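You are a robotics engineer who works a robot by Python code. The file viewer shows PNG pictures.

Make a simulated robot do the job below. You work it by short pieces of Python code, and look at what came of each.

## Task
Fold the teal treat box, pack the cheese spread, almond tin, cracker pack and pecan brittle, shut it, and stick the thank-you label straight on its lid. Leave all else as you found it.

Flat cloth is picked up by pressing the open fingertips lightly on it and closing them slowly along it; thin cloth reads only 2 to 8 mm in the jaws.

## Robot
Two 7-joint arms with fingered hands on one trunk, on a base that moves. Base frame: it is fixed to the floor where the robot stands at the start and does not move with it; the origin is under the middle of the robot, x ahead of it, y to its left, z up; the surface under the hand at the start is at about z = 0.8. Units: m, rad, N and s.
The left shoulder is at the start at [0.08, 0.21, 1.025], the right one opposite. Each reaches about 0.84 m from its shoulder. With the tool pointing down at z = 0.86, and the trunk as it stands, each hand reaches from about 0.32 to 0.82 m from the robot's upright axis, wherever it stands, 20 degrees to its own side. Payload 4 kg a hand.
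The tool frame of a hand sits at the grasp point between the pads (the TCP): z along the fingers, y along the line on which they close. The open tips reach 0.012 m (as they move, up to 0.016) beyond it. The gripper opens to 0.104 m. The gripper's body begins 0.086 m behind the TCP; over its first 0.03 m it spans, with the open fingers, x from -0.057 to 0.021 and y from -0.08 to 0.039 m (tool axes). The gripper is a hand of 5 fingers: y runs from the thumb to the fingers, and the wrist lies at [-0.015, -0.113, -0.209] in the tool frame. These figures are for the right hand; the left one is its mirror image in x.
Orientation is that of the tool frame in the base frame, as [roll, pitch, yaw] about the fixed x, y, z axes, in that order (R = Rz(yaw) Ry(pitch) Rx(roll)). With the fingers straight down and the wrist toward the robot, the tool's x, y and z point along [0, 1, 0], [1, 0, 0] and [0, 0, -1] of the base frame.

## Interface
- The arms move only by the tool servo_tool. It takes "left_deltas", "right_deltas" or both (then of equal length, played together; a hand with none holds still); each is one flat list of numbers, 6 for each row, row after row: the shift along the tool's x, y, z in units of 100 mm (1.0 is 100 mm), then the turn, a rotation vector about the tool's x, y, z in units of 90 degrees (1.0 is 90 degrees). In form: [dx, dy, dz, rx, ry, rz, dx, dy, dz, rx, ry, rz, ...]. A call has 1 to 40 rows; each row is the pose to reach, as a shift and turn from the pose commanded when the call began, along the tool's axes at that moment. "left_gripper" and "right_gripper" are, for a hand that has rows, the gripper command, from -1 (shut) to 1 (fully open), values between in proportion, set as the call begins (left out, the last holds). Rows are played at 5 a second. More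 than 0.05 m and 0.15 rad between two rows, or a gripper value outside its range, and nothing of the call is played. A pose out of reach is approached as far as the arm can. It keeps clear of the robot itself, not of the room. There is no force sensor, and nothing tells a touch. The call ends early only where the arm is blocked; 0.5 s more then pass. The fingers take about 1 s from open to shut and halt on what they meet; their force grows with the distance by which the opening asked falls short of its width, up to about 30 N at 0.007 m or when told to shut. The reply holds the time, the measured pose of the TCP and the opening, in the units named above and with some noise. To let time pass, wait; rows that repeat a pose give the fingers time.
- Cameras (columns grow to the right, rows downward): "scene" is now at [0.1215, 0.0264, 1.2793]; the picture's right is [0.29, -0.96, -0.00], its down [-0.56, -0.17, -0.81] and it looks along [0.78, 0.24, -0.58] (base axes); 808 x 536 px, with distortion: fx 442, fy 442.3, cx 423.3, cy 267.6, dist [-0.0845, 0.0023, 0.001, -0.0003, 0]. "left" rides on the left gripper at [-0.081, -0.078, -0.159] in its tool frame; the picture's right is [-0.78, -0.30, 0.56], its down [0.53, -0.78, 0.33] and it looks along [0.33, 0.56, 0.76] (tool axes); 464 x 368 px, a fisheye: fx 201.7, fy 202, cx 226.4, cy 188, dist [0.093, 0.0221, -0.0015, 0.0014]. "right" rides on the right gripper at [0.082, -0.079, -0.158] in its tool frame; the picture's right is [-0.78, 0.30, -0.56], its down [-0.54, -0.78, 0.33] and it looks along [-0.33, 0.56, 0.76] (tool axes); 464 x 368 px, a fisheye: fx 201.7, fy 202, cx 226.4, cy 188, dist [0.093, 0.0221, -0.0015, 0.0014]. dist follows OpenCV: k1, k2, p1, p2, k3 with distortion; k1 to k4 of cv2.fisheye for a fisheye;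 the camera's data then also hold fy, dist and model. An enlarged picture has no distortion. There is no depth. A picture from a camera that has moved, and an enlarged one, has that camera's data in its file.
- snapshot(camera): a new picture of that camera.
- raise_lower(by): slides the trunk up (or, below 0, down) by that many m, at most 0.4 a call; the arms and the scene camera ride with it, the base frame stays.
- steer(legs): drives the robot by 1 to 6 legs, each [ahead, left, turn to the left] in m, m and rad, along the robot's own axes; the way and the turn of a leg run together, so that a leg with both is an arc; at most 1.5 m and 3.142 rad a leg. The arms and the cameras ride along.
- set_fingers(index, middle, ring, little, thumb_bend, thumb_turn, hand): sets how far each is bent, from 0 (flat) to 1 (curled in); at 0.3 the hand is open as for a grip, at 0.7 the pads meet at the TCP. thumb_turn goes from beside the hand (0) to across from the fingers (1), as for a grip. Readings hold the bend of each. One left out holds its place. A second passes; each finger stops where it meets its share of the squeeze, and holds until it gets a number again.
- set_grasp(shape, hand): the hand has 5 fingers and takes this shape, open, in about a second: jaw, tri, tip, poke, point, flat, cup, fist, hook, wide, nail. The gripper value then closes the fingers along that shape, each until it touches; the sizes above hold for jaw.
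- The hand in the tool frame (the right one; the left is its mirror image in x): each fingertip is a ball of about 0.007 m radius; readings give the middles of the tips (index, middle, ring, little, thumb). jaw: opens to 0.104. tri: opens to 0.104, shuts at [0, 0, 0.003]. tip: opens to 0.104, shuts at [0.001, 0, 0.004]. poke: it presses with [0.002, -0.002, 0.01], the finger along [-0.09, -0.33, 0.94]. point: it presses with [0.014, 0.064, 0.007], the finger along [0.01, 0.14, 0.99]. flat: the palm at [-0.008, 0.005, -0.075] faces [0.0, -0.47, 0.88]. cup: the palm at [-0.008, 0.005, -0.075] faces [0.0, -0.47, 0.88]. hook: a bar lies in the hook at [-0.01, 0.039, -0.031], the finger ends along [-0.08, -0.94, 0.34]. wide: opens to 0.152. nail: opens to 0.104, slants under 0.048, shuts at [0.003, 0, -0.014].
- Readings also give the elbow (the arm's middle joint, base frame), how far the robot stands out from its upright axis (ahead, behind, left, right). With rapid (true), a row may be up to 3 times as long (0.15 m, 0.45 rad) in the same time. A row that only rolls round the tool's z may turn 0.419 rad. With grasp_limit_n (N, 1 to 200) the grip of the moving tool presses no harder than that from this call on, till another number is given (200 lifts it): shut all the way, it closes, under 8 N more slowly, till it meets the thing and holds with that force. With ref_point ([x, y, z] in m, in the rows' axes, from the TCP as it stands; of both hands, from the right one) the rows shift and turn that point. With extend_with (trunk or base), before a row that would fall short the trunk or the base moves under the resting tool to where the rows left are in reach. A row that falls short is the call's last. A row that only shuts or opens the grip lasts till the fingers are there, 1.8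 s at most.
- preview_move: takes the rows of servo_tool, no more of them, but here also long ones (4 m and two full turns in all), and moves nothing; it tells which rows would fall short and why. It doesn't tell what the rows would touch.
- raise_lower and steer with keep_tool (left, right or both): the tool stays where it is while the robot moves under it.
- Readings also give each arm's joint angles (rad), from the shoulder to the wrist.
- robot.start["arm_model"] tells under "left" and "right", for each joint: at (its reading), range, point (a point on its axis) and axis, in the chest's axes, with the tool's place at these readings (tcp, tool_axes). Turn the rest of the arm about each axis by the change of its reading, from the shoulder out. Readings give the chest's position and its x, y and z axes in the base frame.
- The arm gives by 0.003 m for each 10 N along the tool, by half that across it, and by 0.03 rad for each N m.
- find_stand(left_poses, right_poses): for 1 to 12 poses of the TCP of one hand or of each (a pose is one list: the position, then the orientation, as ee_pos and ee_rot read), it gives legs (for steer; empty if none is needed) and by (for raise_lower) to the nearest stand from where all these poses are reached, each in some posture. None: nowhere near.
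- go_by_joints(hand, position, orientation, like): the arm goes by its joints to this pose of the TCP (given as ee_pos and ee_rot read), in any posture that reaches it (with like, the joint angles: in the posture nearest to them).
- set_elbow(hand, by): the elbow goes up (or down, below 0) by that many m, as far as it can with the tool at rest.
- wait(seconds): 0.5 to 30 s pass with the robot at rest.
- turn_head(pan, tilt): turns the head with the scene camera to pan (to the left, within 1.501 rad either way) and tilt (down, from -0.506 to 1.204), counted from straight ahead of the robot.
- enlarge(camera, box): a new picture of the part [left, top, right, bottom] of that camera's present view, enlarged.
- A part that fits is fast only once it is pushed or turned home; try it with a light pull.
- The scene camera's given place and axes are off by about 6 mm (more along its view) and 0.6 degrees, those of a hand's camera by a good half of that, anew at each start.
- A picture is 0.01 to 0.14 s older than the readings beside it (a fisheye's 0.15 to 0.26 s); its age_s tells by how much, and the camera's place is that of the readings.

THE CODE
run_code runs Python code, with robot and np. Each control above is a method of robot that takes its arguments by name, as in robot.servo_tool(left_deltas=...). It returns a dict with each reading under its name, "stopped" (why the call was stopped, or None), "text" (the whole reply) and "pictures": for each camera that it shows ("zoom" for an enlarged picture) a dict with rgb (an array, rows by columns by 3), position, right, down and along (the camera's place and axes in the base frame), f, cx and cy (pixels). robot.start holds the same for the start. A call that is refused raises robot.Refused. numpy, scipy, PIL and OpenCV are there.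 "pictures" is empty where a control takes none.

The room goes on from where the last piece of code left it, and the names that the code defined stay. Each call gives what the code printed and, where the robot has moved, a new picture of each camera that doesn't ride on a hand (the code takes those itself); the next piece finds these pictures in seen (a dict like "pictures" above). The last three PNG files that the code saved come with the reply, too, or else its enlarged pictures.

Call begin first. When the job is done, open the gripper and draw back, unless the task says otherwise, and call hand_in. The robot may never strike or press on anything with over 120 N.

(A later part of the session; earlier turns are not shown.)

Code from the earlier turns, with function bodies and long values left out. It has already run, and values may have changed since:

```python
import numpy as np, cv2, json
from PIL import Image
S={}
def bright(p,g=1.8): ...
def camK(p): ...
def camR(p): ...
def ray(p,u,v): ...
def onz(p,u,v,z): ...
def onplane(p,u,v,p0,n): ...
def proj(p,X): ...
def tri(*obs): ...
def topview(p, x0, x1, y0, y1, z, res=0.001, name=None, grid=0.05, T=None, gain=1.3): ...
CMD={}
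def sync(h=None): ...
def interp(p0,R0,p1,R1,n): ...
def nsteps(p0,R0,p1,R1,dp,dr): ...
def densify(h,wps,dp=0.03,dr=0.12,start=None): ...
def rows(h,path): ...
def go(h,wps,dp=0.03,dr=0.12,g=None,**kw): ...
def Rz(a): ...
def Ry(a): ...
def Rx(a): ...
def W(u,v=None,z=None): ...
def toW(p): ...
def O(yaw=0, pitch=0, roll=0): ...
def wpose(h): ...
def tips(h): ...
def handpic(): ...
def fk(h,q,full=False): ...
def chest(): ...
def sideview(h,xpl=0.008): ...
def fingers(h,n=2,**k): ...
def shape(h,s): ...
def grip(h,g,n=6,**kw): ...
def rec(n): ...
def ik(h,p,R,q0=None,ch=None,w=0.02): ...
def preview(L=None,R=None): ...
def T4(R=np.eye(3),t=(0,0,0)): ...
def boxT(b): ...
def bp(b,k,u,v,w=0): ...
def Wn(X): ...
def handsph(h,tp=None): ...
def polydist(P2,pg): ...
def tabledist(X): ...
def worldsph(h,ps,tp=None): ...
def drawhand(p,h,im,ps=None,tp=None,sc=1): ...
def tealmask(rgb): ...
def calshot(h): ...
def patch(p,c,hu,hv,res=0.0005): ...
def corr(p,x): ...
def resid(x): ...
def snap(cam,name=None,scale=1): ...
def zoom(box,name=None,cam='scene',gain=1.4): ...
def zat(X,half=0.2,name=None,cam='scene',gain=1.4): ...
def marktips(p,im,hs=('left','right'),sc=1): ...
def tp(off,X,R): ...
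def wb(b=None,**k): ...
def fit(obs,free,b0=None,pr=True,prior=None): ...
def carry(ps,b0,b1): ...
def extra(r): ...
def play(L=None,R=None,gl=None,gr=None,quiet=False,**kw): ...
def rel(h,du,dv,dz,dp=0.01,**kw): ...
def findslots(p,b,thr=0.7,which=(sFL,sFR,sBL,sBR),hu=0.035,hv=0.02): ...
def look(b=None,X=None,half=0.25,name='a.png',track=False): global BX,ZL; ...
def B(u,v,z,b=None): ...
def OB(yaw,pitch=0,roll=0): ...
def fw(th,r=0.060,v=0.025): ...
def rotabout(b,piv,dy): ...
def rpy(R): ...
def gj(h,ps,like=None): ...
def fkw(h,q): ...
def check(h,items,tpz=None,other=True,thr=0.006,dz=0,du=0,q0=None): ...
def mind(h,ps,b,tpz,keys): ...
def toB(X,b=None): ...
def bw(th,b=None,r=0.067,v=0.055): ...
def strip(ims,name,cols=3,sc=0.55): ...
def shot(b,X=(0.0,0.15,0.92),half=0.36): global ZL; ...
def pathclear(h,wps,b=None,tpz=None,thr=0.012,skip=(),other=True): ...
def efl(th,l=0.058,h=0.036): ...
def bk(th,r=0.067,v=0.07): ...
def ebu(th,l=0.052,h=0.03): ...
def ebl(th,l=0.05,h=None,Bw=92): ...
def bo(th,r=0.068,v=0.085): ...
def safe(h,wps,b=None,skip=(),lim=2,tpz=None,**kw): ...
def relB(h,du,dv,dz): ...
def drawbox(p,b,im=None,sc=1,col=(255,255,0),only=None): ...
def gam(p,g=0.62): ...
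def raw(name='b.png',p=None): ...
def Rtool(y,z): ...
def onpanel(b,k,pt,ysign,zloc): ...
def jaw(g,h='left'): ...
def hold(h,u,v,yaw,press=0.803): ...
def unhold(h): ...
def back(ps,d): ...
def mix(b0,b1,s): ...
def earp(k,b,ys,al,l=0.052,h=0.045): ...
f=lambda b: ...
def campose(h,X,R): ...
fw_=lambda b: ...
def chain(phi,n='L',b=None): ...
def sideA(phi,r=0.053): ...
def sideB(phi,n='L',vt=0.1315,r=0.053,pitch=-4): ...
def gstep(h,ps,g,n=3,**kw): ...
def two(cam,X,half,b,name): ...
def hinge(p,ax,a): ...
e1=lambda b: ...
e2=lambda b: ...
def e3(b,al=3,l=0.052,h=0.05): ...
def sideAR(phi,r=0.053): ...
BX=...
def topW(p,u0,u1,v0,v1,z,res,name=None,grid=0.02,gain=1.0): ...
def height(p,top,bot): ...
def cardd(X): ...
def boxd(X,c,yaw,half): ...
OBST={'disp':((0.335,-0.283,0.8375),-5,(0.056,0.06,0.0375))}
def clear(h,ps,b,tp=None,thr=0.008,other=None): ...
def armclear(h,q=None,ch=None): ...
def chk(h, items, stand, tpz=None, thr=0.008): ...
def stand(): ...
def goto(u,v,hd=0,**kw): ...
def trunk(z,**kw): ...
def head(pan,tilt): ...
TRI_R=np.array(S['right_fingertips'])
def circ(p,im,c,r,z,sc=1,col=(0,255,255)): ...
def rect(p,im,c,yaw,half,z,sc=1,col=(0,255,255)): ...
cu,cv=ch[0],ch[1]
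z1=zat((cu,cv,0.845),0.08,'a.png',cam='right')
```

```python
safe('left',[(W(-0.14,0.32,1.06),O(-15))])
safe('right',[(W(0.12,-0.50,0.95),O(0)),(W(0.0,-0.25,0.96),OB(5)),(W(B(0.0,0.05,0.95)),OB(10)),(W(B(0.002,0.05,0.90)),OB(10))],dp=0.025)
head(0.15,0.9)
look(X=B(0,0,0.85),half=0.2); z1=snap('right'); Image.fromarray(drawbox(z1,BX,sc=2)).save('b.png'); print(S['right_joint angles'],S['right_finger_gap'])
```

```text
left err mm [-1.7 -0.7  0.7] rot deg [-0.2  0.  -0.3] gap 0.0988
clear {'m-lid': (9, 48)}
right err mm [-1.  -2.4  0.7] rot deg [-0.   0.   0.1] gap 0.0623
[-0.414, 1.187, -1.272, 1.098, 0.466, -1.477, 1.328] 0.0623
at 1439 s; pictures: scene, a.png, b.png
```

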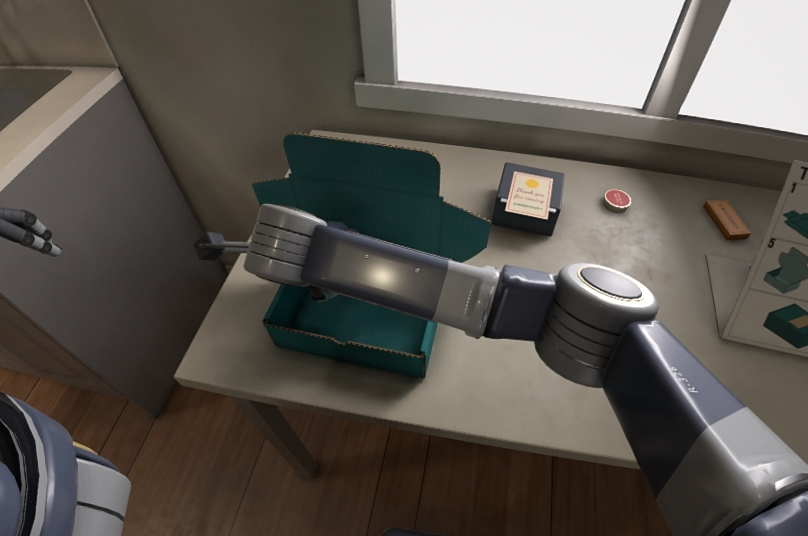

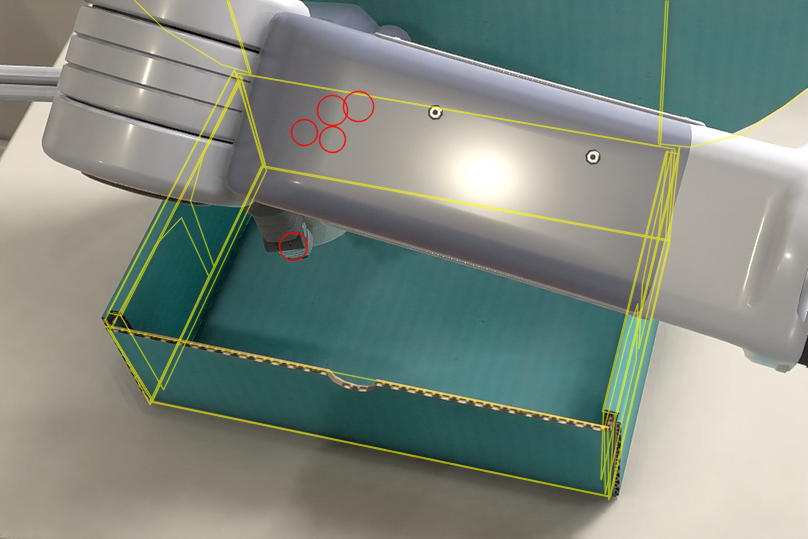

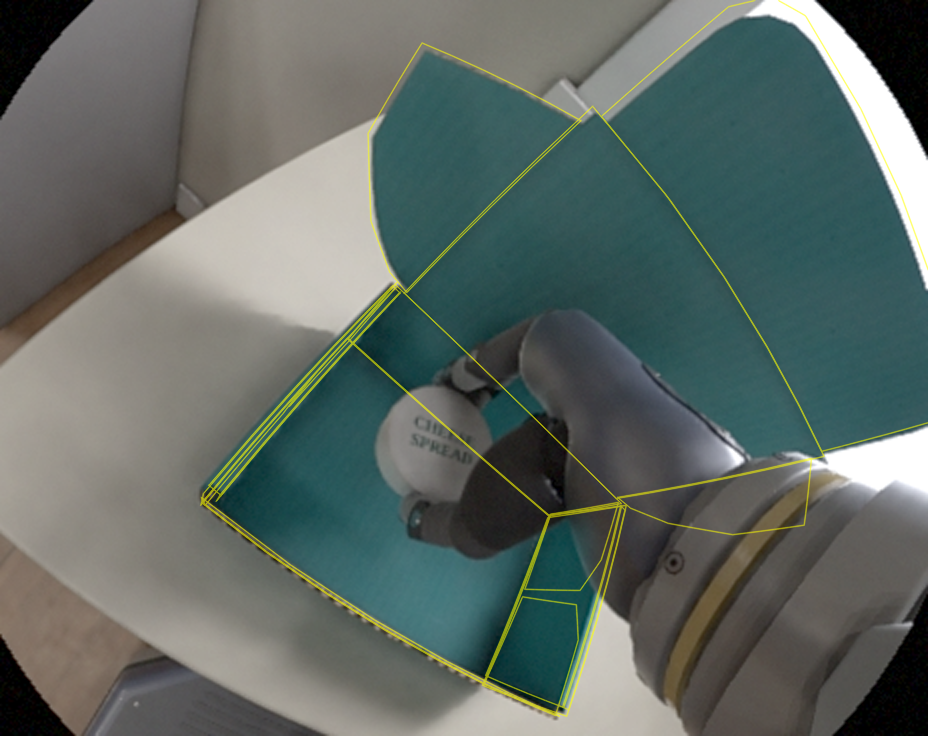

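```python
safe('right',[(W(B(0.002,0.052,0.84)),OB(10)),(W(B(0.002,0.052,0.8195)),OB(10))],dp=0.008)
print(pathclear('right',[CMD['right']],tpz=TRI_R*[1,0.8,1]))
grip('right',0.5,n=5); print(S['right_finger_gap'],S['right_fingertips'])
rel('right',-0.002,0,0.05,dp=0.01)
z1=snap('right'); Image.fromarray(drawbox(z1,BX,sc=2)).save('b.png')
```

```text
clear {'m-lid': (9, 0), 'm-B': (8, 5), 'm-base': (7, 6), 't-base': (6, 6), 'i-base': (3, 6), 'm-table': (10, 6), 't-table': (9, 6), 'i-table': (6, 6)}
right err mm [-2.1 -2.9  0.5] rot deg [ 0.  -0.1  0.1] gap 0.0623
{'m-base': (6, 0), 't-base': (7, 0), 'i-base': (5, 0), 'm-B': (3, 0), 'm-table': (9, 0), 't-table': (10, 0), 'i-table': (8, 0)}
0.0741 [[0.0097, 0.0464, 0.0035], [-0.0082, 0.0462, 0.0044], [-0.0258, -0.0071, -0.0564], [-0.0357, -0.0094, -0.0618], [-0.0006, -0.0466, 0.0032]]
right err mm [-2.7 -2.3 -0.1] rot deg [-0.   0.   0.1] gap 0.0741
at 1445 s; pictures: scene, b.png
```

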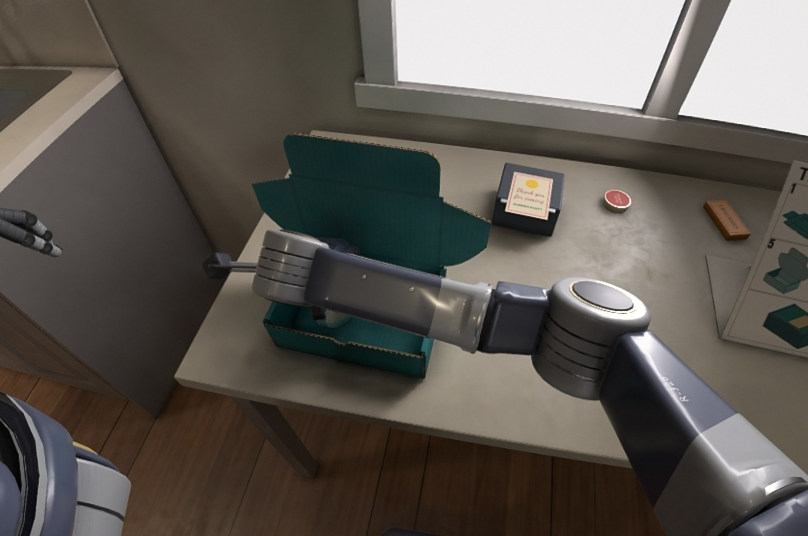

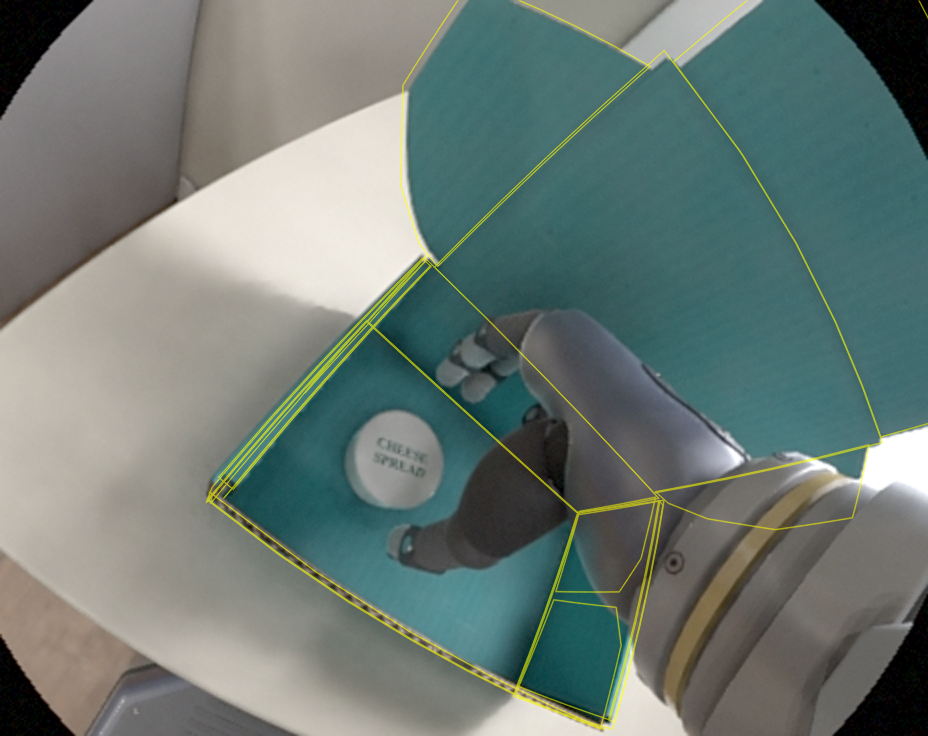

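```python
cb=toB(toW(onz(z1,400/2,453/2,0.826))); print('cheese in box',cb)
rel('right',-0.005,0,0.02,quiet=True)
fingers('right',2,index=0.95,middle=0.95)
fingers('right',2,thumb_bend=0.58)
print(S['right_fingertips'],S['right_bend'])
th=np.array(S['right_fingertips'][4])
for pit in (0,10):
  for u in (cb[0]-0.042,0.008):
    ps=tp(th,B(u,cb[1],0.814),OB(0,pit)); print(pit,round(u,3),clear('right',ps,BX,None,0.012))
z1=snap('right'); Image.fromarray(drawbox(z1,BX,sc=2)).save('b.png')
```

```text
cheese in box [[0.0055 0.0515 0.826 ]]
[[0.0037, -0.0173, -0.0236], [-0.0092, -0.0175, -0.037], [-0.0258, -0.0071, -0.0564], [-0.0357, -0.0094, -0.0618], [0.0046, -0.0265, 0.0044]] [0.85, 0.9, 0.95, 0.96, 0.43, 1.0]
Traceback (most recent call last):
  File "code123", line 9, in <module>
    ps=tp(th,B(u,cb[1],0.814),OB(0,pit)); print(pit,round(u,3),clear('right',ps,BX,None,0.012))
                 ~~^^^
IndexError: index 1 is out of bounds for axis 0 with size 1
at 1451 s; pictures: scene
```

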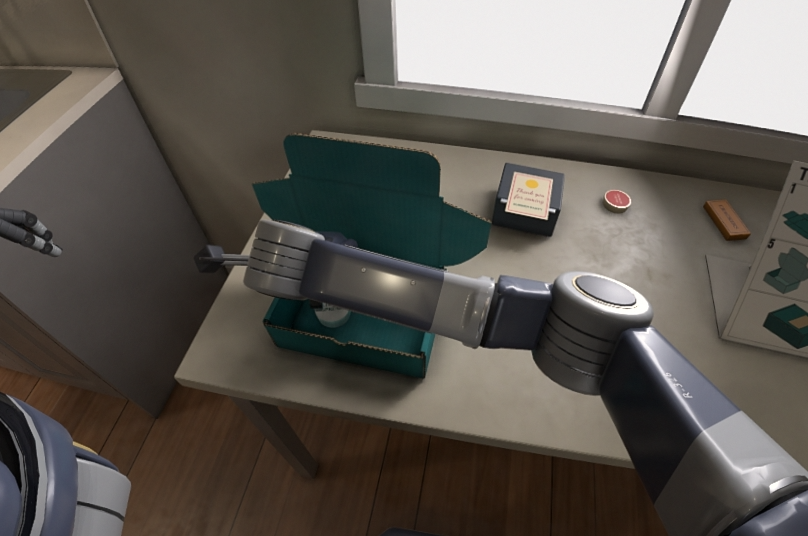

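```python
cb=cb[0]
fingers('right',1,thumb_bend=0.3)
fingers('right',2,index=1,middle=1)
fingers('right',2,thumb_bend=0.56)
print(S['right_fingertips'],S['right_bend'])
th=np.array(S['right_fingertips'][4])
for pit in (0,10):
  for u in (cb[0]-0.042,0.008):
    ps=tp(th,B(u,cb[1],0.814),OB(0,pit)); print(pit,round(u,3),clear('right',ps,BX,None,0.012))
z1=snap('right'); Image.fromarray(drawbox(z1,BX,sc=2)).save('b.png')
```

```text
[[0.0045, -0.007, -0.0555], [-0.0085, -0.0074, -0.0578], [-0.0258, -0.0071, -0.0564], [-0.0357, -0.0094, -0.0618], [0.0027, -0.0398, 0.0046]] [0.99, 1.0, 0.95, 0.96, 0.35, 1.0]
0 -0.036 {'t-base': 3, 't-table': 6}
0 0.008 {'t-base': 3, 'palm-B': 7, 'l-B': 4, 'r-B': -1, 'm-B': -3, 'i-B': -2, 'palm-lid': -5, 'l-lid': 0, 'r-lid': -6, 'm-lid': -9, 'i-lid': -6, 't-table': 6}
10 -0.036 {'t-base': 3, 't-table': 6}
10 0.008 {'t-base': 3, 'palm-B': -8, 'l-B': -9, 'r-B': -8, 'm-B': -8, 'i-B': -10, 'palm-lid': -16, 'l-lid': -9, 'r-lid': -2, 'm-lid': 0, 'i-lid': -2, 't-table': 6}
at 1456 s; pictures: scene, b.png
```

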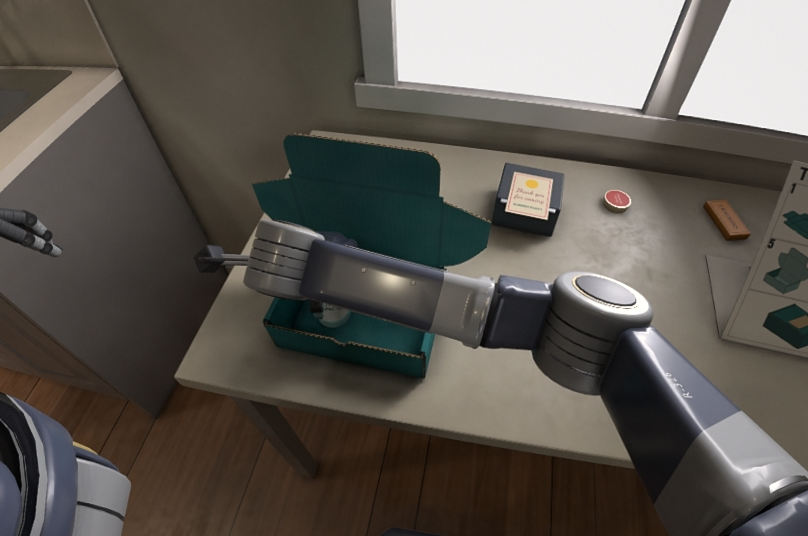

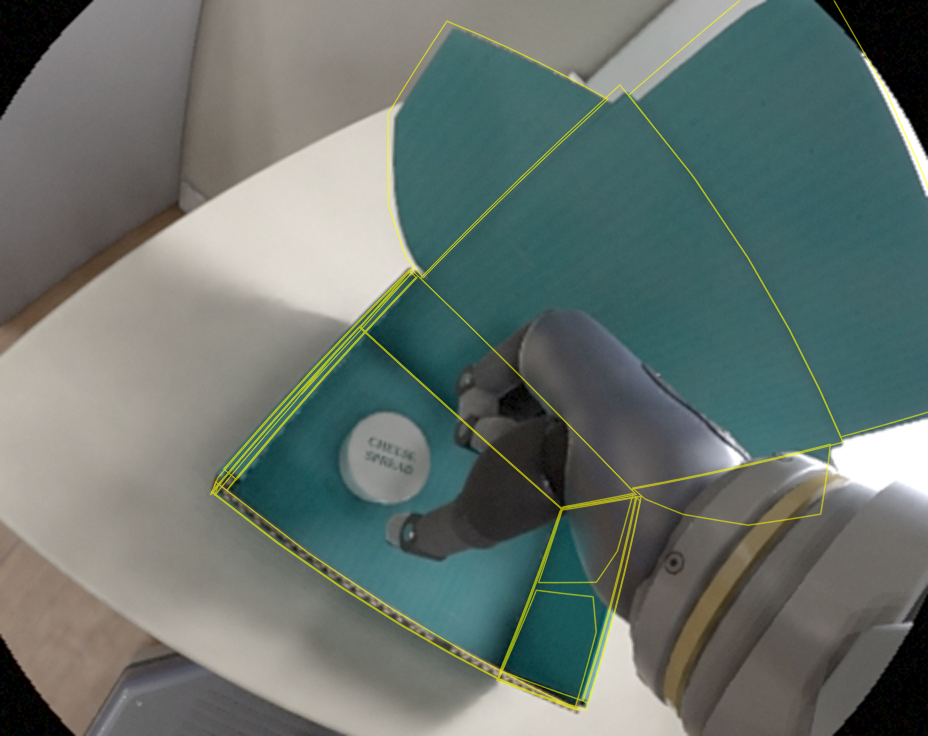

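```python
v0=cb[1]
wp=[tp(th,B(cb[0]-0.046,v0,0.86),OB(0,-3)),tp(th,B(cb[0]-0.046,v0,0.815),OB(0,-3)),tp(th,B(-0.015,v0,0.815),OB(0,-9)),tp(th,B(0.008,v0+0.002,0.815),OB(0,-17))]
print(pathclear('right',wp))
for w_ in wp: print(clear('right',w_,BX,None,0.012))
print(preview(R=densify('right',wp)))
```

```text
{'t-base': (4, 5), 't-table': (7, 5)}
{}
{'t-base': 4, 't-table': 7}
{'t-base': 4, 't-table': 7}
{'t-base': 4, 't-table': 7}
every row is in reach
right fingertips at the last pose, as now bent (base frame): [[0.931, 0.2, 0.883], [0.925, 0.187, 0.884], [0.92, 0.172, 0.883], [0.913, 0.163, 0.888], [0.917, 0.202, 0.815]]
at 1456 s; pictures: scene
```

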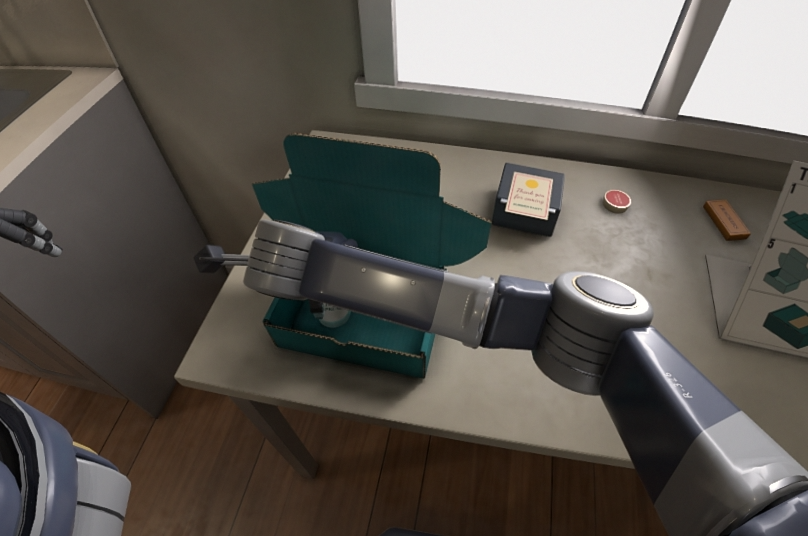

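```python
go('right',wp[:2],dp=0.012)
go('right',wp[2:],dp=0.006,dr=0.05)
z1=snap('right'); Image.fromarray(drawbox(z1,BX,sc=2)).save('a.png')
safe('right',[tp(th,B(-0.005,v0,0.83),OB(0,-12)),tp(th,B(-0.03,v0,0.90),OB(0,0))],dp=0.012)
z1=snap('right'); Image.fromarray(drawbox(z1,BX,sc=2)).save('b.png')
```

```text
right err mm [-1.4  0.1  1.3] rot deg [-0.2  0.1  0.2] gap 0.0581
right err mm [-1.9  0.7  1.6] rot deg [-0.   0.2  0.1] gap 0.0578
clear {'t-base': (10, 0)}
right err mm [-2.6  0.6  2.1] rot deg [0.1 0.  0.2] gap 0.0582
at 1463 s; pictures: scene, a.png, b.png
```

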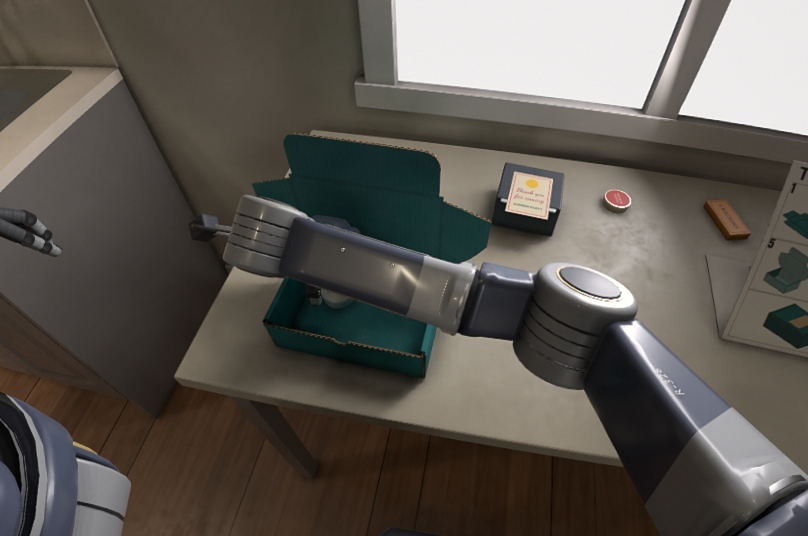

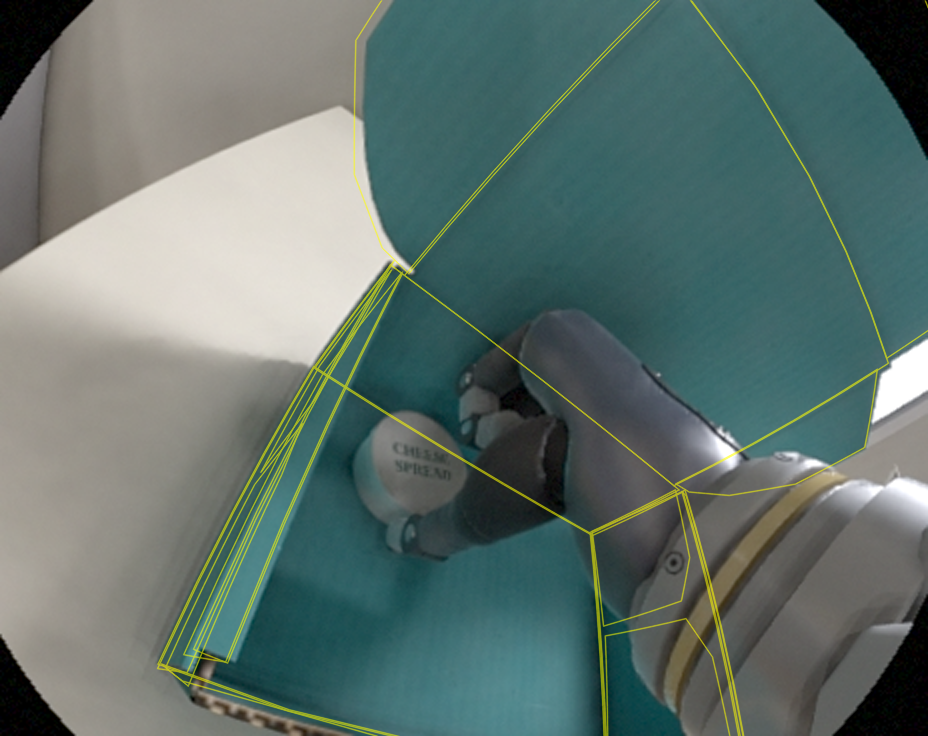

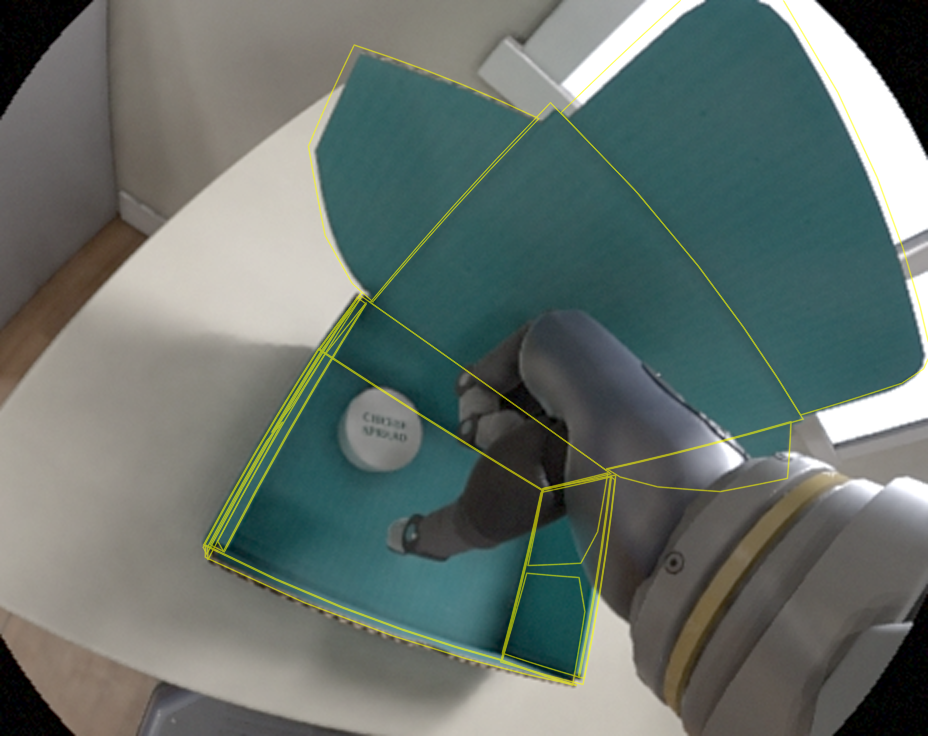

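```python
cb=toB(toW(onz(z1,385/2,426/2,0.826)))[0]; print('cheese in box',cb)
OBST['cheese']=(tuple(B(cb[0],cb[1],0.8145)),0,(0.026,0.026,0.0115))
safe('right',[(W(B(-0.06,-0.02,0.97)),OB(0)),(W(-0.02,-0.3,1.0),O(0))],quiet=True)
shape('right','tri')
for st in [(-0.42,-0.25,1.15,25),(-0.42,-0.2,1.15,25),(-0.42,-0.2,1.12,30),(-0.42,-0.2,1.15,35),(-0.42,-0.15,1.15,35)]:
    print(st)
    chk('right',[('alm',(W(0.392,-0.48,0.8135),O(0))),('alm-15',(W(0.392,-0.48,0.8135),O(-15))),('almup',(W(0.38,-0.48,0.9),O(0))),('box',(W(B(-0.02,0.03,0.818)),OB(0))),('box45',(W(B(-0.02,0.04,0.818)),OB(45))),('box90',(W(B(-0.02,0.035,0.818)),OB(90))),('up',(W(B(-0.02,0.0,0.95)),OB(45)))],st,TRI_R*[1,0.7,1],thr=0.004)
```

```text
cheese in box [0.041  0.0525 0.826 ]
(-0.42, -0.25, 1.15, 25)
alm ik 0.000 [ 0.8  1.1 -0.9  0.6  0.7 -0.9  0.1] elb [-0.02 -0.52  1.01] {'card': 0.083, 'table': 0.158} {'m-table': 3, 'i-table': 2}
alm-15 ik 0.000 [ 0.8  1.1 -0.9  0.6  0.5 -1.   0.5] elb [-0.02 -0.52  1.01] {'card': 0.105, 'table': 0.158} {'m-table': 3, 'i-table': 2, 'm-almond': 3}
almup ik 0.000 [ 0.9  1.2 -0.9  0.8  0.7 -1.1  0.1] elb [-0.02 -0.55  1.04] {'card': 0.091, 'table': 0.181} {}
box ik 0.000 [-0.2  0.9 -1.1  1.3  0.1 -1.8  1.6] elb [-0.06 -0.29  0.96] {'card': 0.337, 'table': 0.103} {'i-base': 4, 't-F': -7, 'm-cheese': -3, 'i-cheese': -12}
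box45 ik 0.000 [ 0.1  0.8 -1.2  1.5  0.3 -1.4  0.9] elb [-0.04 -0.36  0.95] {'card': 0.269, 'table': 0.092} {'i-base': 4, 'm-cheese': -11, 'i-cheese': 2}
box90 ik 0.000 [ 0.3  0.9 -1.2  1.4  1.  -1.1 -0.1] elb [-0.02 -0.4   0.97] {'card': 0.237, 'table': 0.113} {'i-base': 4}
up ik 0.000 [ 0.2  1.1 -1.1  1.7  0.6 -1.7  0.9] elb [ 0.   -0.36  1.01] {'card': 0.266, 'table': 0.155} {}
(-0.42, -0.2, 1.15, 25)
alm ik 0.000 [ 0.9  1.2 -0.8  0.5  0.8 -0.9 -0.1] elb [-0.02 -0.49  1.02] {'card': 0.094, 'table': 0.166} {'m-table': 3, 'i-table': 2}
alm-15 ik 0.000 [ 0.9  1.2 -0.9  0.6  0.6 -0.9  0.3] elb [-0.02 -0.48  1.02] {'card': 0.116, 'table': 0.164} {'m-table': 3, 'i-table': 2, 'm-almond': 3}
almup ik 0.000 [ 1.   1.2 -0.8  0.7  0.8 -1.1  0. ] elb [-0.03 -0.51  1.04] {'card': 0.098, 'table': 0.187} {}
box ik 0.000 [ 0.   0.8 -1.1  1.5  0.1 -1.9  1.5] elb [-0.06 -0.29  0.93] {'card': 0.336, 'table': 0.079} {'i-base': 4, 't-F': -7, 'm-cheese': -3, 'i-cheese': -12}
box45 ik 0.000 [ 0.3  0.8 -1.3  1.7  0.3 -1.4  0.8] elb [-0.06 -0.35  0.93] {'card': 0.274, 'table': 0.072} {'i-base': 4, 'm-cheese': -11, 'i-cheese': 2}
box90 ik 0.000 [ 0.5  0.9 -1.3  1.6  1.  -1.1 -0.2] elb [-0.03 -0.39  0.96] {'card': 0.242, 'table': 0.102} {'i-base': 4}
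up ik 0.000 [ 0.4  1.1 -1.1  1.9  0.6 -1.7  0.8] elb [-0.   -0.36  1.  ] {'card': 0.27, 'table': 0.143} {}
(-0.42, -0.2, 1.12, 30)
alm ik 0.000 [ 1.   1.2 -0.8  0.6  0.8 -1.  -0.1] elb [-0.02 -0.49  0.99] {'card': 0.092, 'table': 0.135} {'m-table': 3, 'i-table': 2}
alm-15 ik 0.000 [ 1.   1.2 -0.9  0.7  0.6 -1.   0.3] elb [-0.02 -0.49  0.99] {'card': 0.115, 'table': 0.132} {'m-table': 3, 'i-table': 2, 'm-almond': 3}
almup ik 0.000 [ 1.1  1.3 -0.8  0.8  0.8 -1.2 -0. ] elb [-0.02 -0.51  1.02] {'card': 0.097, 'table': 0.163} {}
box ik 0.000 [ 0.1  0.9 -1.2  1.6  0.2 -2.   1.6] elb [-0.03 -0.28  0.92] {'card': 0.331, 'table': 0.067} {'i-base': 4, 't-F': -7, 'm-cheese': -3, 'i-cheese': -12}
box45 ik 0.000 [ 0.5  0.8 -1.3  1.8  0.4 -1.5  0.8] elb [-0.03 -0.35  0.91] {'card': 0.264, 'table': 0.057} {'i-base': 4, 'm-cheese': -11, 'i-cheese': 2}
box90 ik 0.000 [ 0.6  0.9 -1.3  1.7  1.  -1.2 -0.1] elb [-0.01 -0.39  0.94] {'card': 0.228, 'table': 0.082} {'i-base': 4}
up ik 0.000 [ 0.5  1.2 -1.1  2.   0.7 -1.8  0.9] elb [ 0.02 -0.34  0.99] {'card': 0.269, 'table': 0.136} {}
(-0.42, -0.2, 1.15, 35)
alm ik 0.000 [ 1.2  1.1 -0.8  0.6  0.8 -0.9 -0.1] elb [-0.02 -0.48  1.  ] {'card': 0.096, 'table': 0.148} {'m-table': 3, 'i-table': 2}
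alm-15 ik 0.000 [ 1.2  1.1 -0.9  0.7  0.6 -1.   0.3] elb [-0.02 -0.47  1.  ] {'card': 0.118, 'table': 0.144} {'m-table': 3, 'i-table': 2, 'm-almond': 3}
almup ik 0.000 [ 1.2  1.2 -0.8  0.8  0.8 -1.2 -0. ] elb [-0.02 -0.5   1.03] {'card': 0.099, 'table': 0.171} {}
box ik 0.000 [ 0.2  0.7 -1.1  1.7 -0.  -1.9  1.5] elb [-0.06 -0.28  0.91] {'card': 0.337, 'table': 0.056} {'i-base': 4, 't-F': -7, 'm-cheese': -3, 'i-cheese': -12}
box45 ik 0.000 [ 0.6  0.6 -1.3  1.8  0.2 -1.5  0.7] elb [-0.06 -0.35  0.91] {'card': 0.275, 'table': 0.05} {'i-base': 4, 'm-cheese': -11, 'i-cheese': 2}
box90 ik 0.000 [ 0.8  0.8 -1.4  1.7  0.9 -1.2 -0.2] elb [-0.03 -0.39  0.94] {'card': 0.236, 'table': 0.088} {'i-base': 4}
up ik 0.000 [ 0.6  1.  -1.1  2.1  0.6 -1.8  0.8] elb [ 0.01 -0.34  0.98] {'card': 0.273, 'table': 0.126} {}
(-0.42, -0.15, 1.15, 35)
alm ik 0.000 [ 1.2  1.2 -0.8  0.5  0.9 -0.9 -0.3] elb [-0.02 -0.43  1.02] {'card': 0.103, 'table': 0.164} {'m-table': 3, 'i-table': 2}
alm-15 ik 0.000 [ 1.2  1.1 -0.8  0.6  0.7 -0.9  0.1] elb [-0.02 -0.44  1.01] {'card': 0.128, 'table': 0.157} {'m-table': 3, 'i-table': 2, 'm-almond': 3}
almup ik 0.000 [ 1.3  1.2 -0.8  0.7  0.9 -1.1 -0.2] elb [-0.02 -0.46  1.04] {'card': 0.105, 'table': 0.184} {}
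box ik 0.000 [ 0.4  0.5 -1.2  1.8 -0.2 -1.9  1.4] elb [-0.09 -0.27  0.89] {'card': 0.349, 'table': 0.033} {'i-base': 4, 't-F': -7, 'm-cheese': -3, 'i-cheese': -12}
box45 ik 0.000 [ 0.9  0.5 -1.4  2.   0.2 -1.5  0.6] elb [-0.1  -0.34  0.89] {'card': 0.298, 'table': 0.034} {'i-base': 4, 'm-cheese': -11, 'i-cheese': 2}
box90 ik 0.000 [ 1.   0.8 -1.5  1.8  1.  -1.2 -0.2] elb [-0.05 -0.38  0.94] {'card': 0.25, 'table': 0.085} {'i-base': 4}
up ik 0.000 [ 0.8  1.  -1.2  2.2  0.7 -1.8  0.8] elb [-0.   -0.34  0.97] {'card': 0.277, 'table': 0.119} {}
at 1469 s; pictures: scene
```

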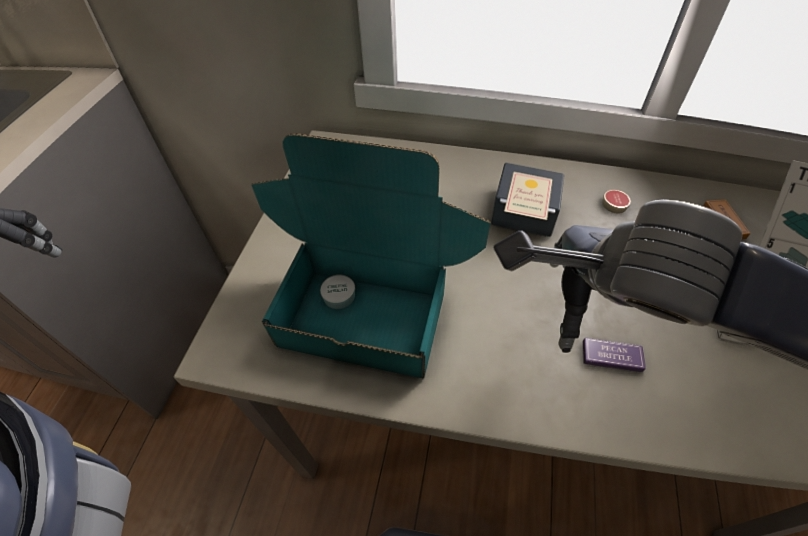

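```python
safe('right',[(W(-0.03,-0.48,1.05),O(-10))],quiet=True)
goto(-0.42,-0.23,25); trunk(1.15); head(-0.65,0.7)
print(wpose('right')[0])
safe('right',[(W(0.2,-0.42,0.98),O(0)),(W(0.375,-0.478,0.885),O(-5))])
print(S['right_joint angles'],armclear('right'))
z1=zat((0.392,-0.480,0.812),0.08,cam='right'); z2=zat((0.392,-0.480,0.812),0.12)
i1=circ(z1,np.ascontiguousarray(bright(z1,1.2)),(0.392,-0.480),0.028,0.816); i2=circ(z2,np.ascontiguousarray(bright(z2,1.2)),(0.392,-0.480),0.028,0.816)
Image.fromarray(i1).save('a.png'); Image.fromarray(i2).save('b.png')
```

```text
None [] (array([-0.418, -0.232,  1.202]), 25.0)
None [] (array([-0.419, -0.233,  1.15 ]), 25.0)
[ 0.0772 -0.3225  0.9985]
right err mm [0.5 0.6 0.1] rot deg [-0.2  0.  -0.1] gap 0.0953
[1.021, 1.307, -1.243, 0.857, 0.942, -1.019, 0.354] {'card': 0.097, 'table': 0.213}
at 1491 s; pictures: scene, a.png, b.png
```

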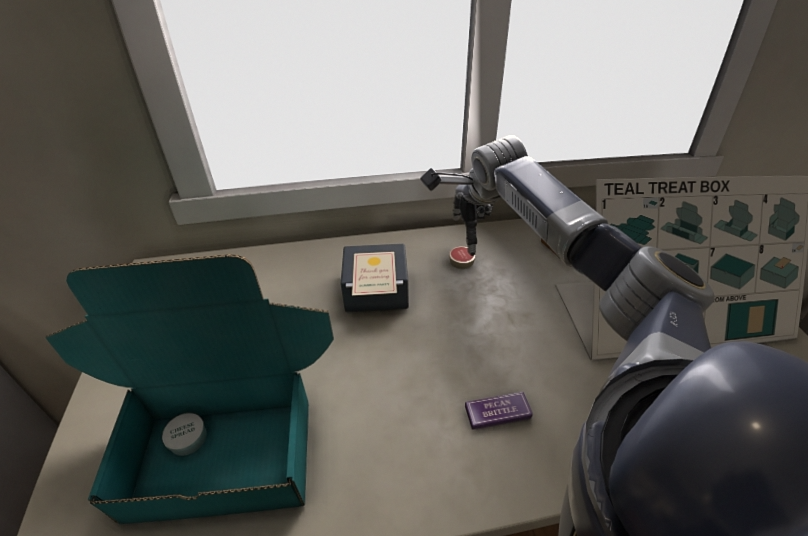

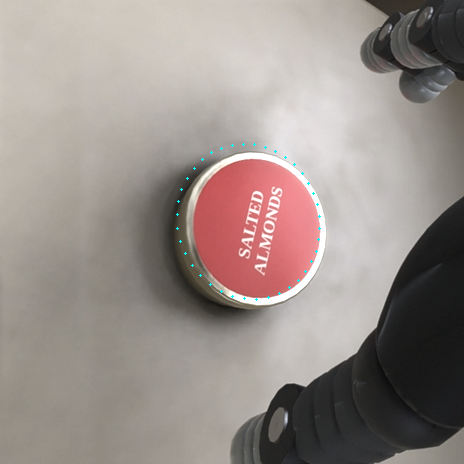

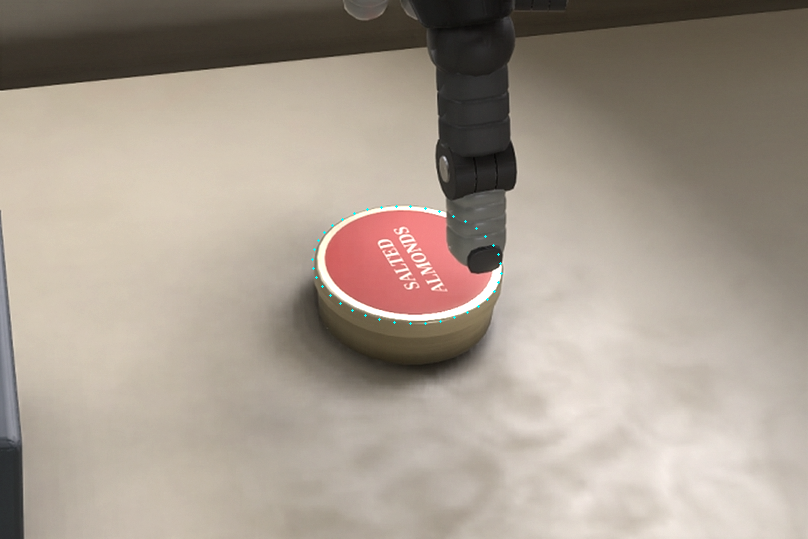

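```python
X,e=tri((z1,258,229),(z2,408,264)); al=toW(X); print(al,e)
del OBST['almond']
cu,cv=al[0],al[1]
grip('right',0.65,n=3)
safe('right',[(W(cu,cv,0.85),O(-5)),(W(cu,cv,0.8148),O(-5))],dp=0.01,lim=0)
grip('right',-1,n=9,grasp_limit_n=9)
print(S['right_finger_gap'],S['right_fingertips']); z1=zat((cu,cv,0.815),0.08,'a.png',cam='right')
rel('right',0,0,0.03,dp=0.006)
print(S['right_finger_gap'],S['right_fingertips']); z2=zat((cu,cv,0.84),0.1,'b.png')
```

```text
[ 0.3879 -0.4806  0.8195] [0.0014, 0.0014]
clear {'m-table': (4, 5), 't-table': (3, 5), 'i-table': (3, 5)}
right err mm [1.4 1.2 2.2] rot deg [-0.2  0.  -0.1] gap 0.0859
0.0473 [[0.0086, 0.0291, 0.0047], [-0.0087, 0.0286, 0.0042], [-0.0254, -0.0049, -0.0646], [-0.037, -0.0063, -0.0706], [-0.0001, -0.0345, 0.0027]]
right err mm [ 0.7 -0.2  0.4] rot deg [-0.2  0.  -0.1] gap 0.0473
0.0473 [[0.0086, 0.0291, 0.0047], [-0.0087, 0.0286, 0.0042], [-0.0254, -0.0049, -0.0646], [-0.037, -0.0063, -0.0706], [-0.0001, -0.0345, 0.0027]]
at 1501 s; pictures: scene, a.png, b.png
```

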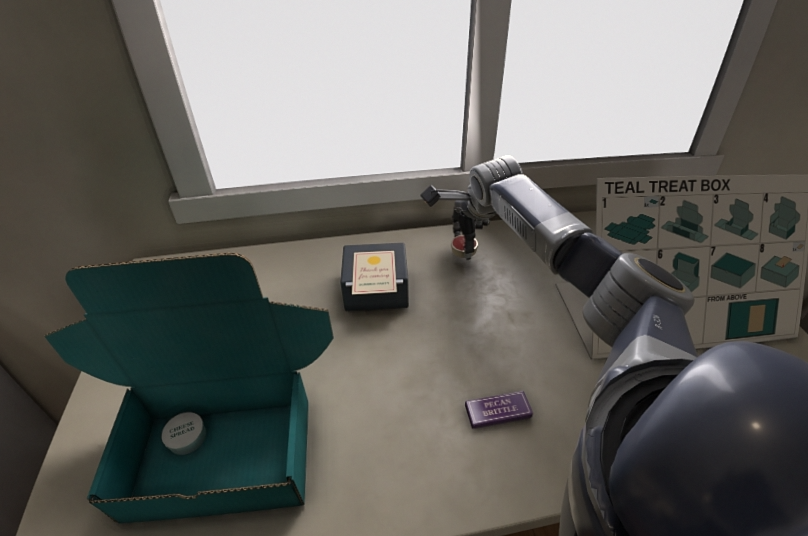

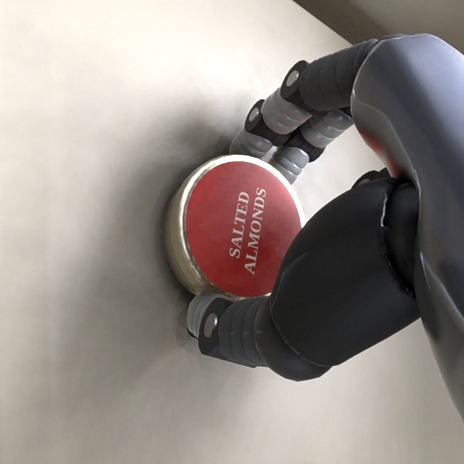

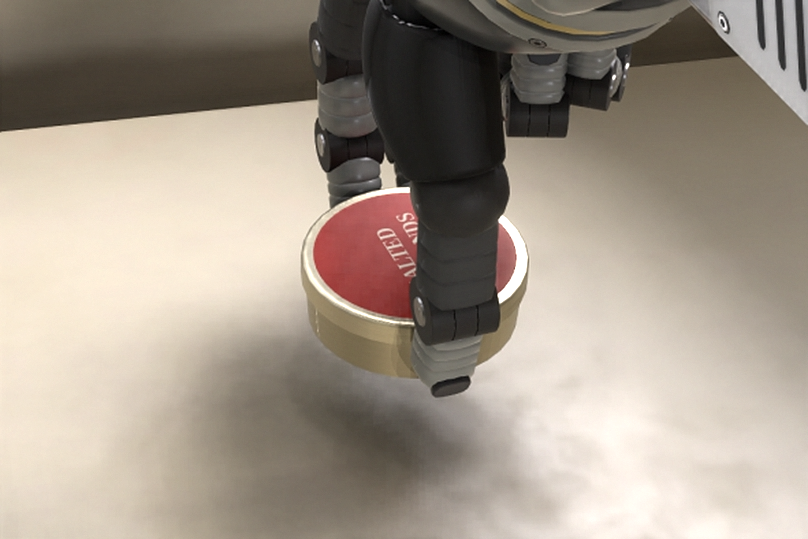

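```python
safe('right',[(W(0.37,-0.478,0.93),O(0)),(W(0.12,-0.36,0.96),O(30)),(W(-0.02,-0.2,0.96),OB(70)),(W(B(-0.022,0.0,0.95)),OB(88)),(W(B(-0.021,0.044,0.92)),OB(90)),(W(B(-0.021,0.044,0.86)),OB(90))],dp=0.025)
print(S['right_joint angles'],armclear('right'))
head(-0.1,0.9)
look(X=B(0,0,0.85),half=0.2); z1=snap('right'); Image.fromarray(drawbox(z1,BX,sc=2)).save('b.png'); print(S['right_finger_gap'])
```

```text
clear {'m-sL': (12, 59), 'm-aL': (4, 59), 'm-bL': (4, 59)}
right err mm [ 0.3  2.  -2.2] rot deg [ 0.1 -0.2 -0.1] gap 0.0463
[0.38, 1.183, -1.443, 1.501, 1.166, -1.012, 0.005] {'card': 0.242, 'table': 0.179}
0.0457
at 1511 s; pictures: scene, a.png, b.png
```

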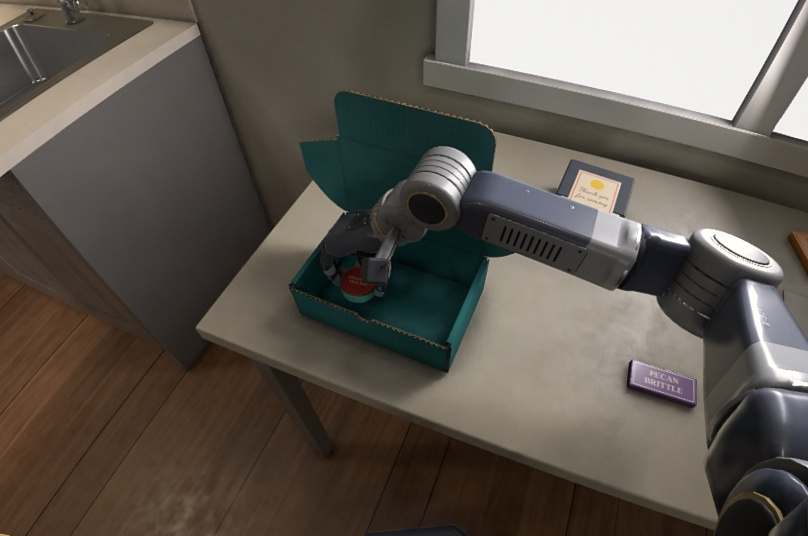

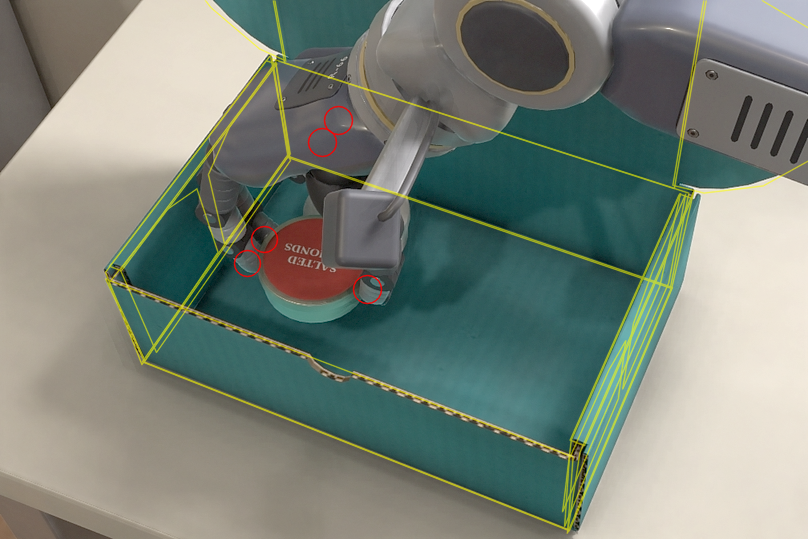

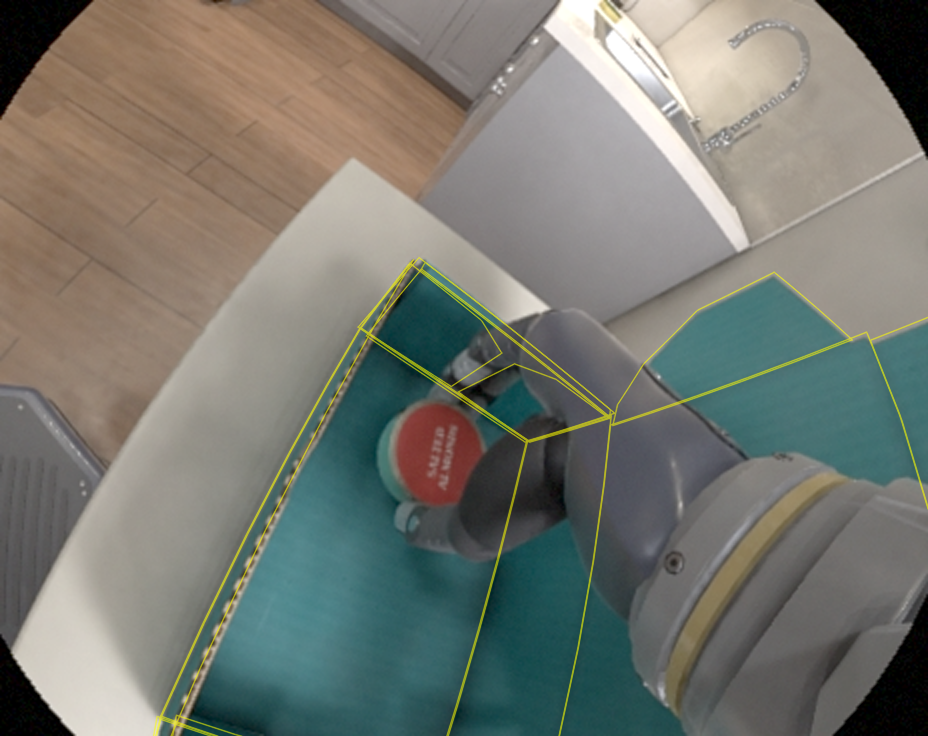

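```python
safe('right',[(W(B(-0.023,0.038,0.845)),OB(90)),(W(B(-0.023,0.038,0.820)),OB(90))],dp=0.007)
grip('right',0.3,n=5); print(S['right_finger_gap'],S['right_fingertips'])
safe('right',[relB('right',0,-0.002,0.03),relB('right',0,-0.03,0.07),(W(B(-0.03,-0.03,0.97)),OB(80))],dp=0.012,lim=-2)
safe('right',[(W(-0.05,-0.25,1.02),O(40))],quiet=True)
look(X=B(0,0,0.85),half=0.2)
```

```text
clear {'m-aL': (7, 0), 'm-bL': (6, 0), 'm-base': (5, 3), 't-base': (7, 3), 'i-base': (6, 3), 'm-table': (8, 3), 't-table': (9, 3), 'i-table': (9, 3)}
right err mm [-0.5  1.4 -0.5] rot deg [ 0.  -0.2 -0.1] gap 0.0461
0.069 [[0.0089, 0.0407, 0.0041], [-0.0088, 0.0413, 0.0035], [-0.0252, -0.0067, -0.0547], [-0.0359, -0.0084, -0.0621], [0.0005, -0.0418, 0.003]]
clear {'m-eFL': (9, 0), 'm-sL': (10, 0), 'm-bL': (2, 0), 'm-aL': (4, 2)}
right err mm [-0.8 -1.4 -0.3] rot deg [ 0.  -0.2  0.1] gap 0.069
at 1522 s; pictures: scene, a.png
```

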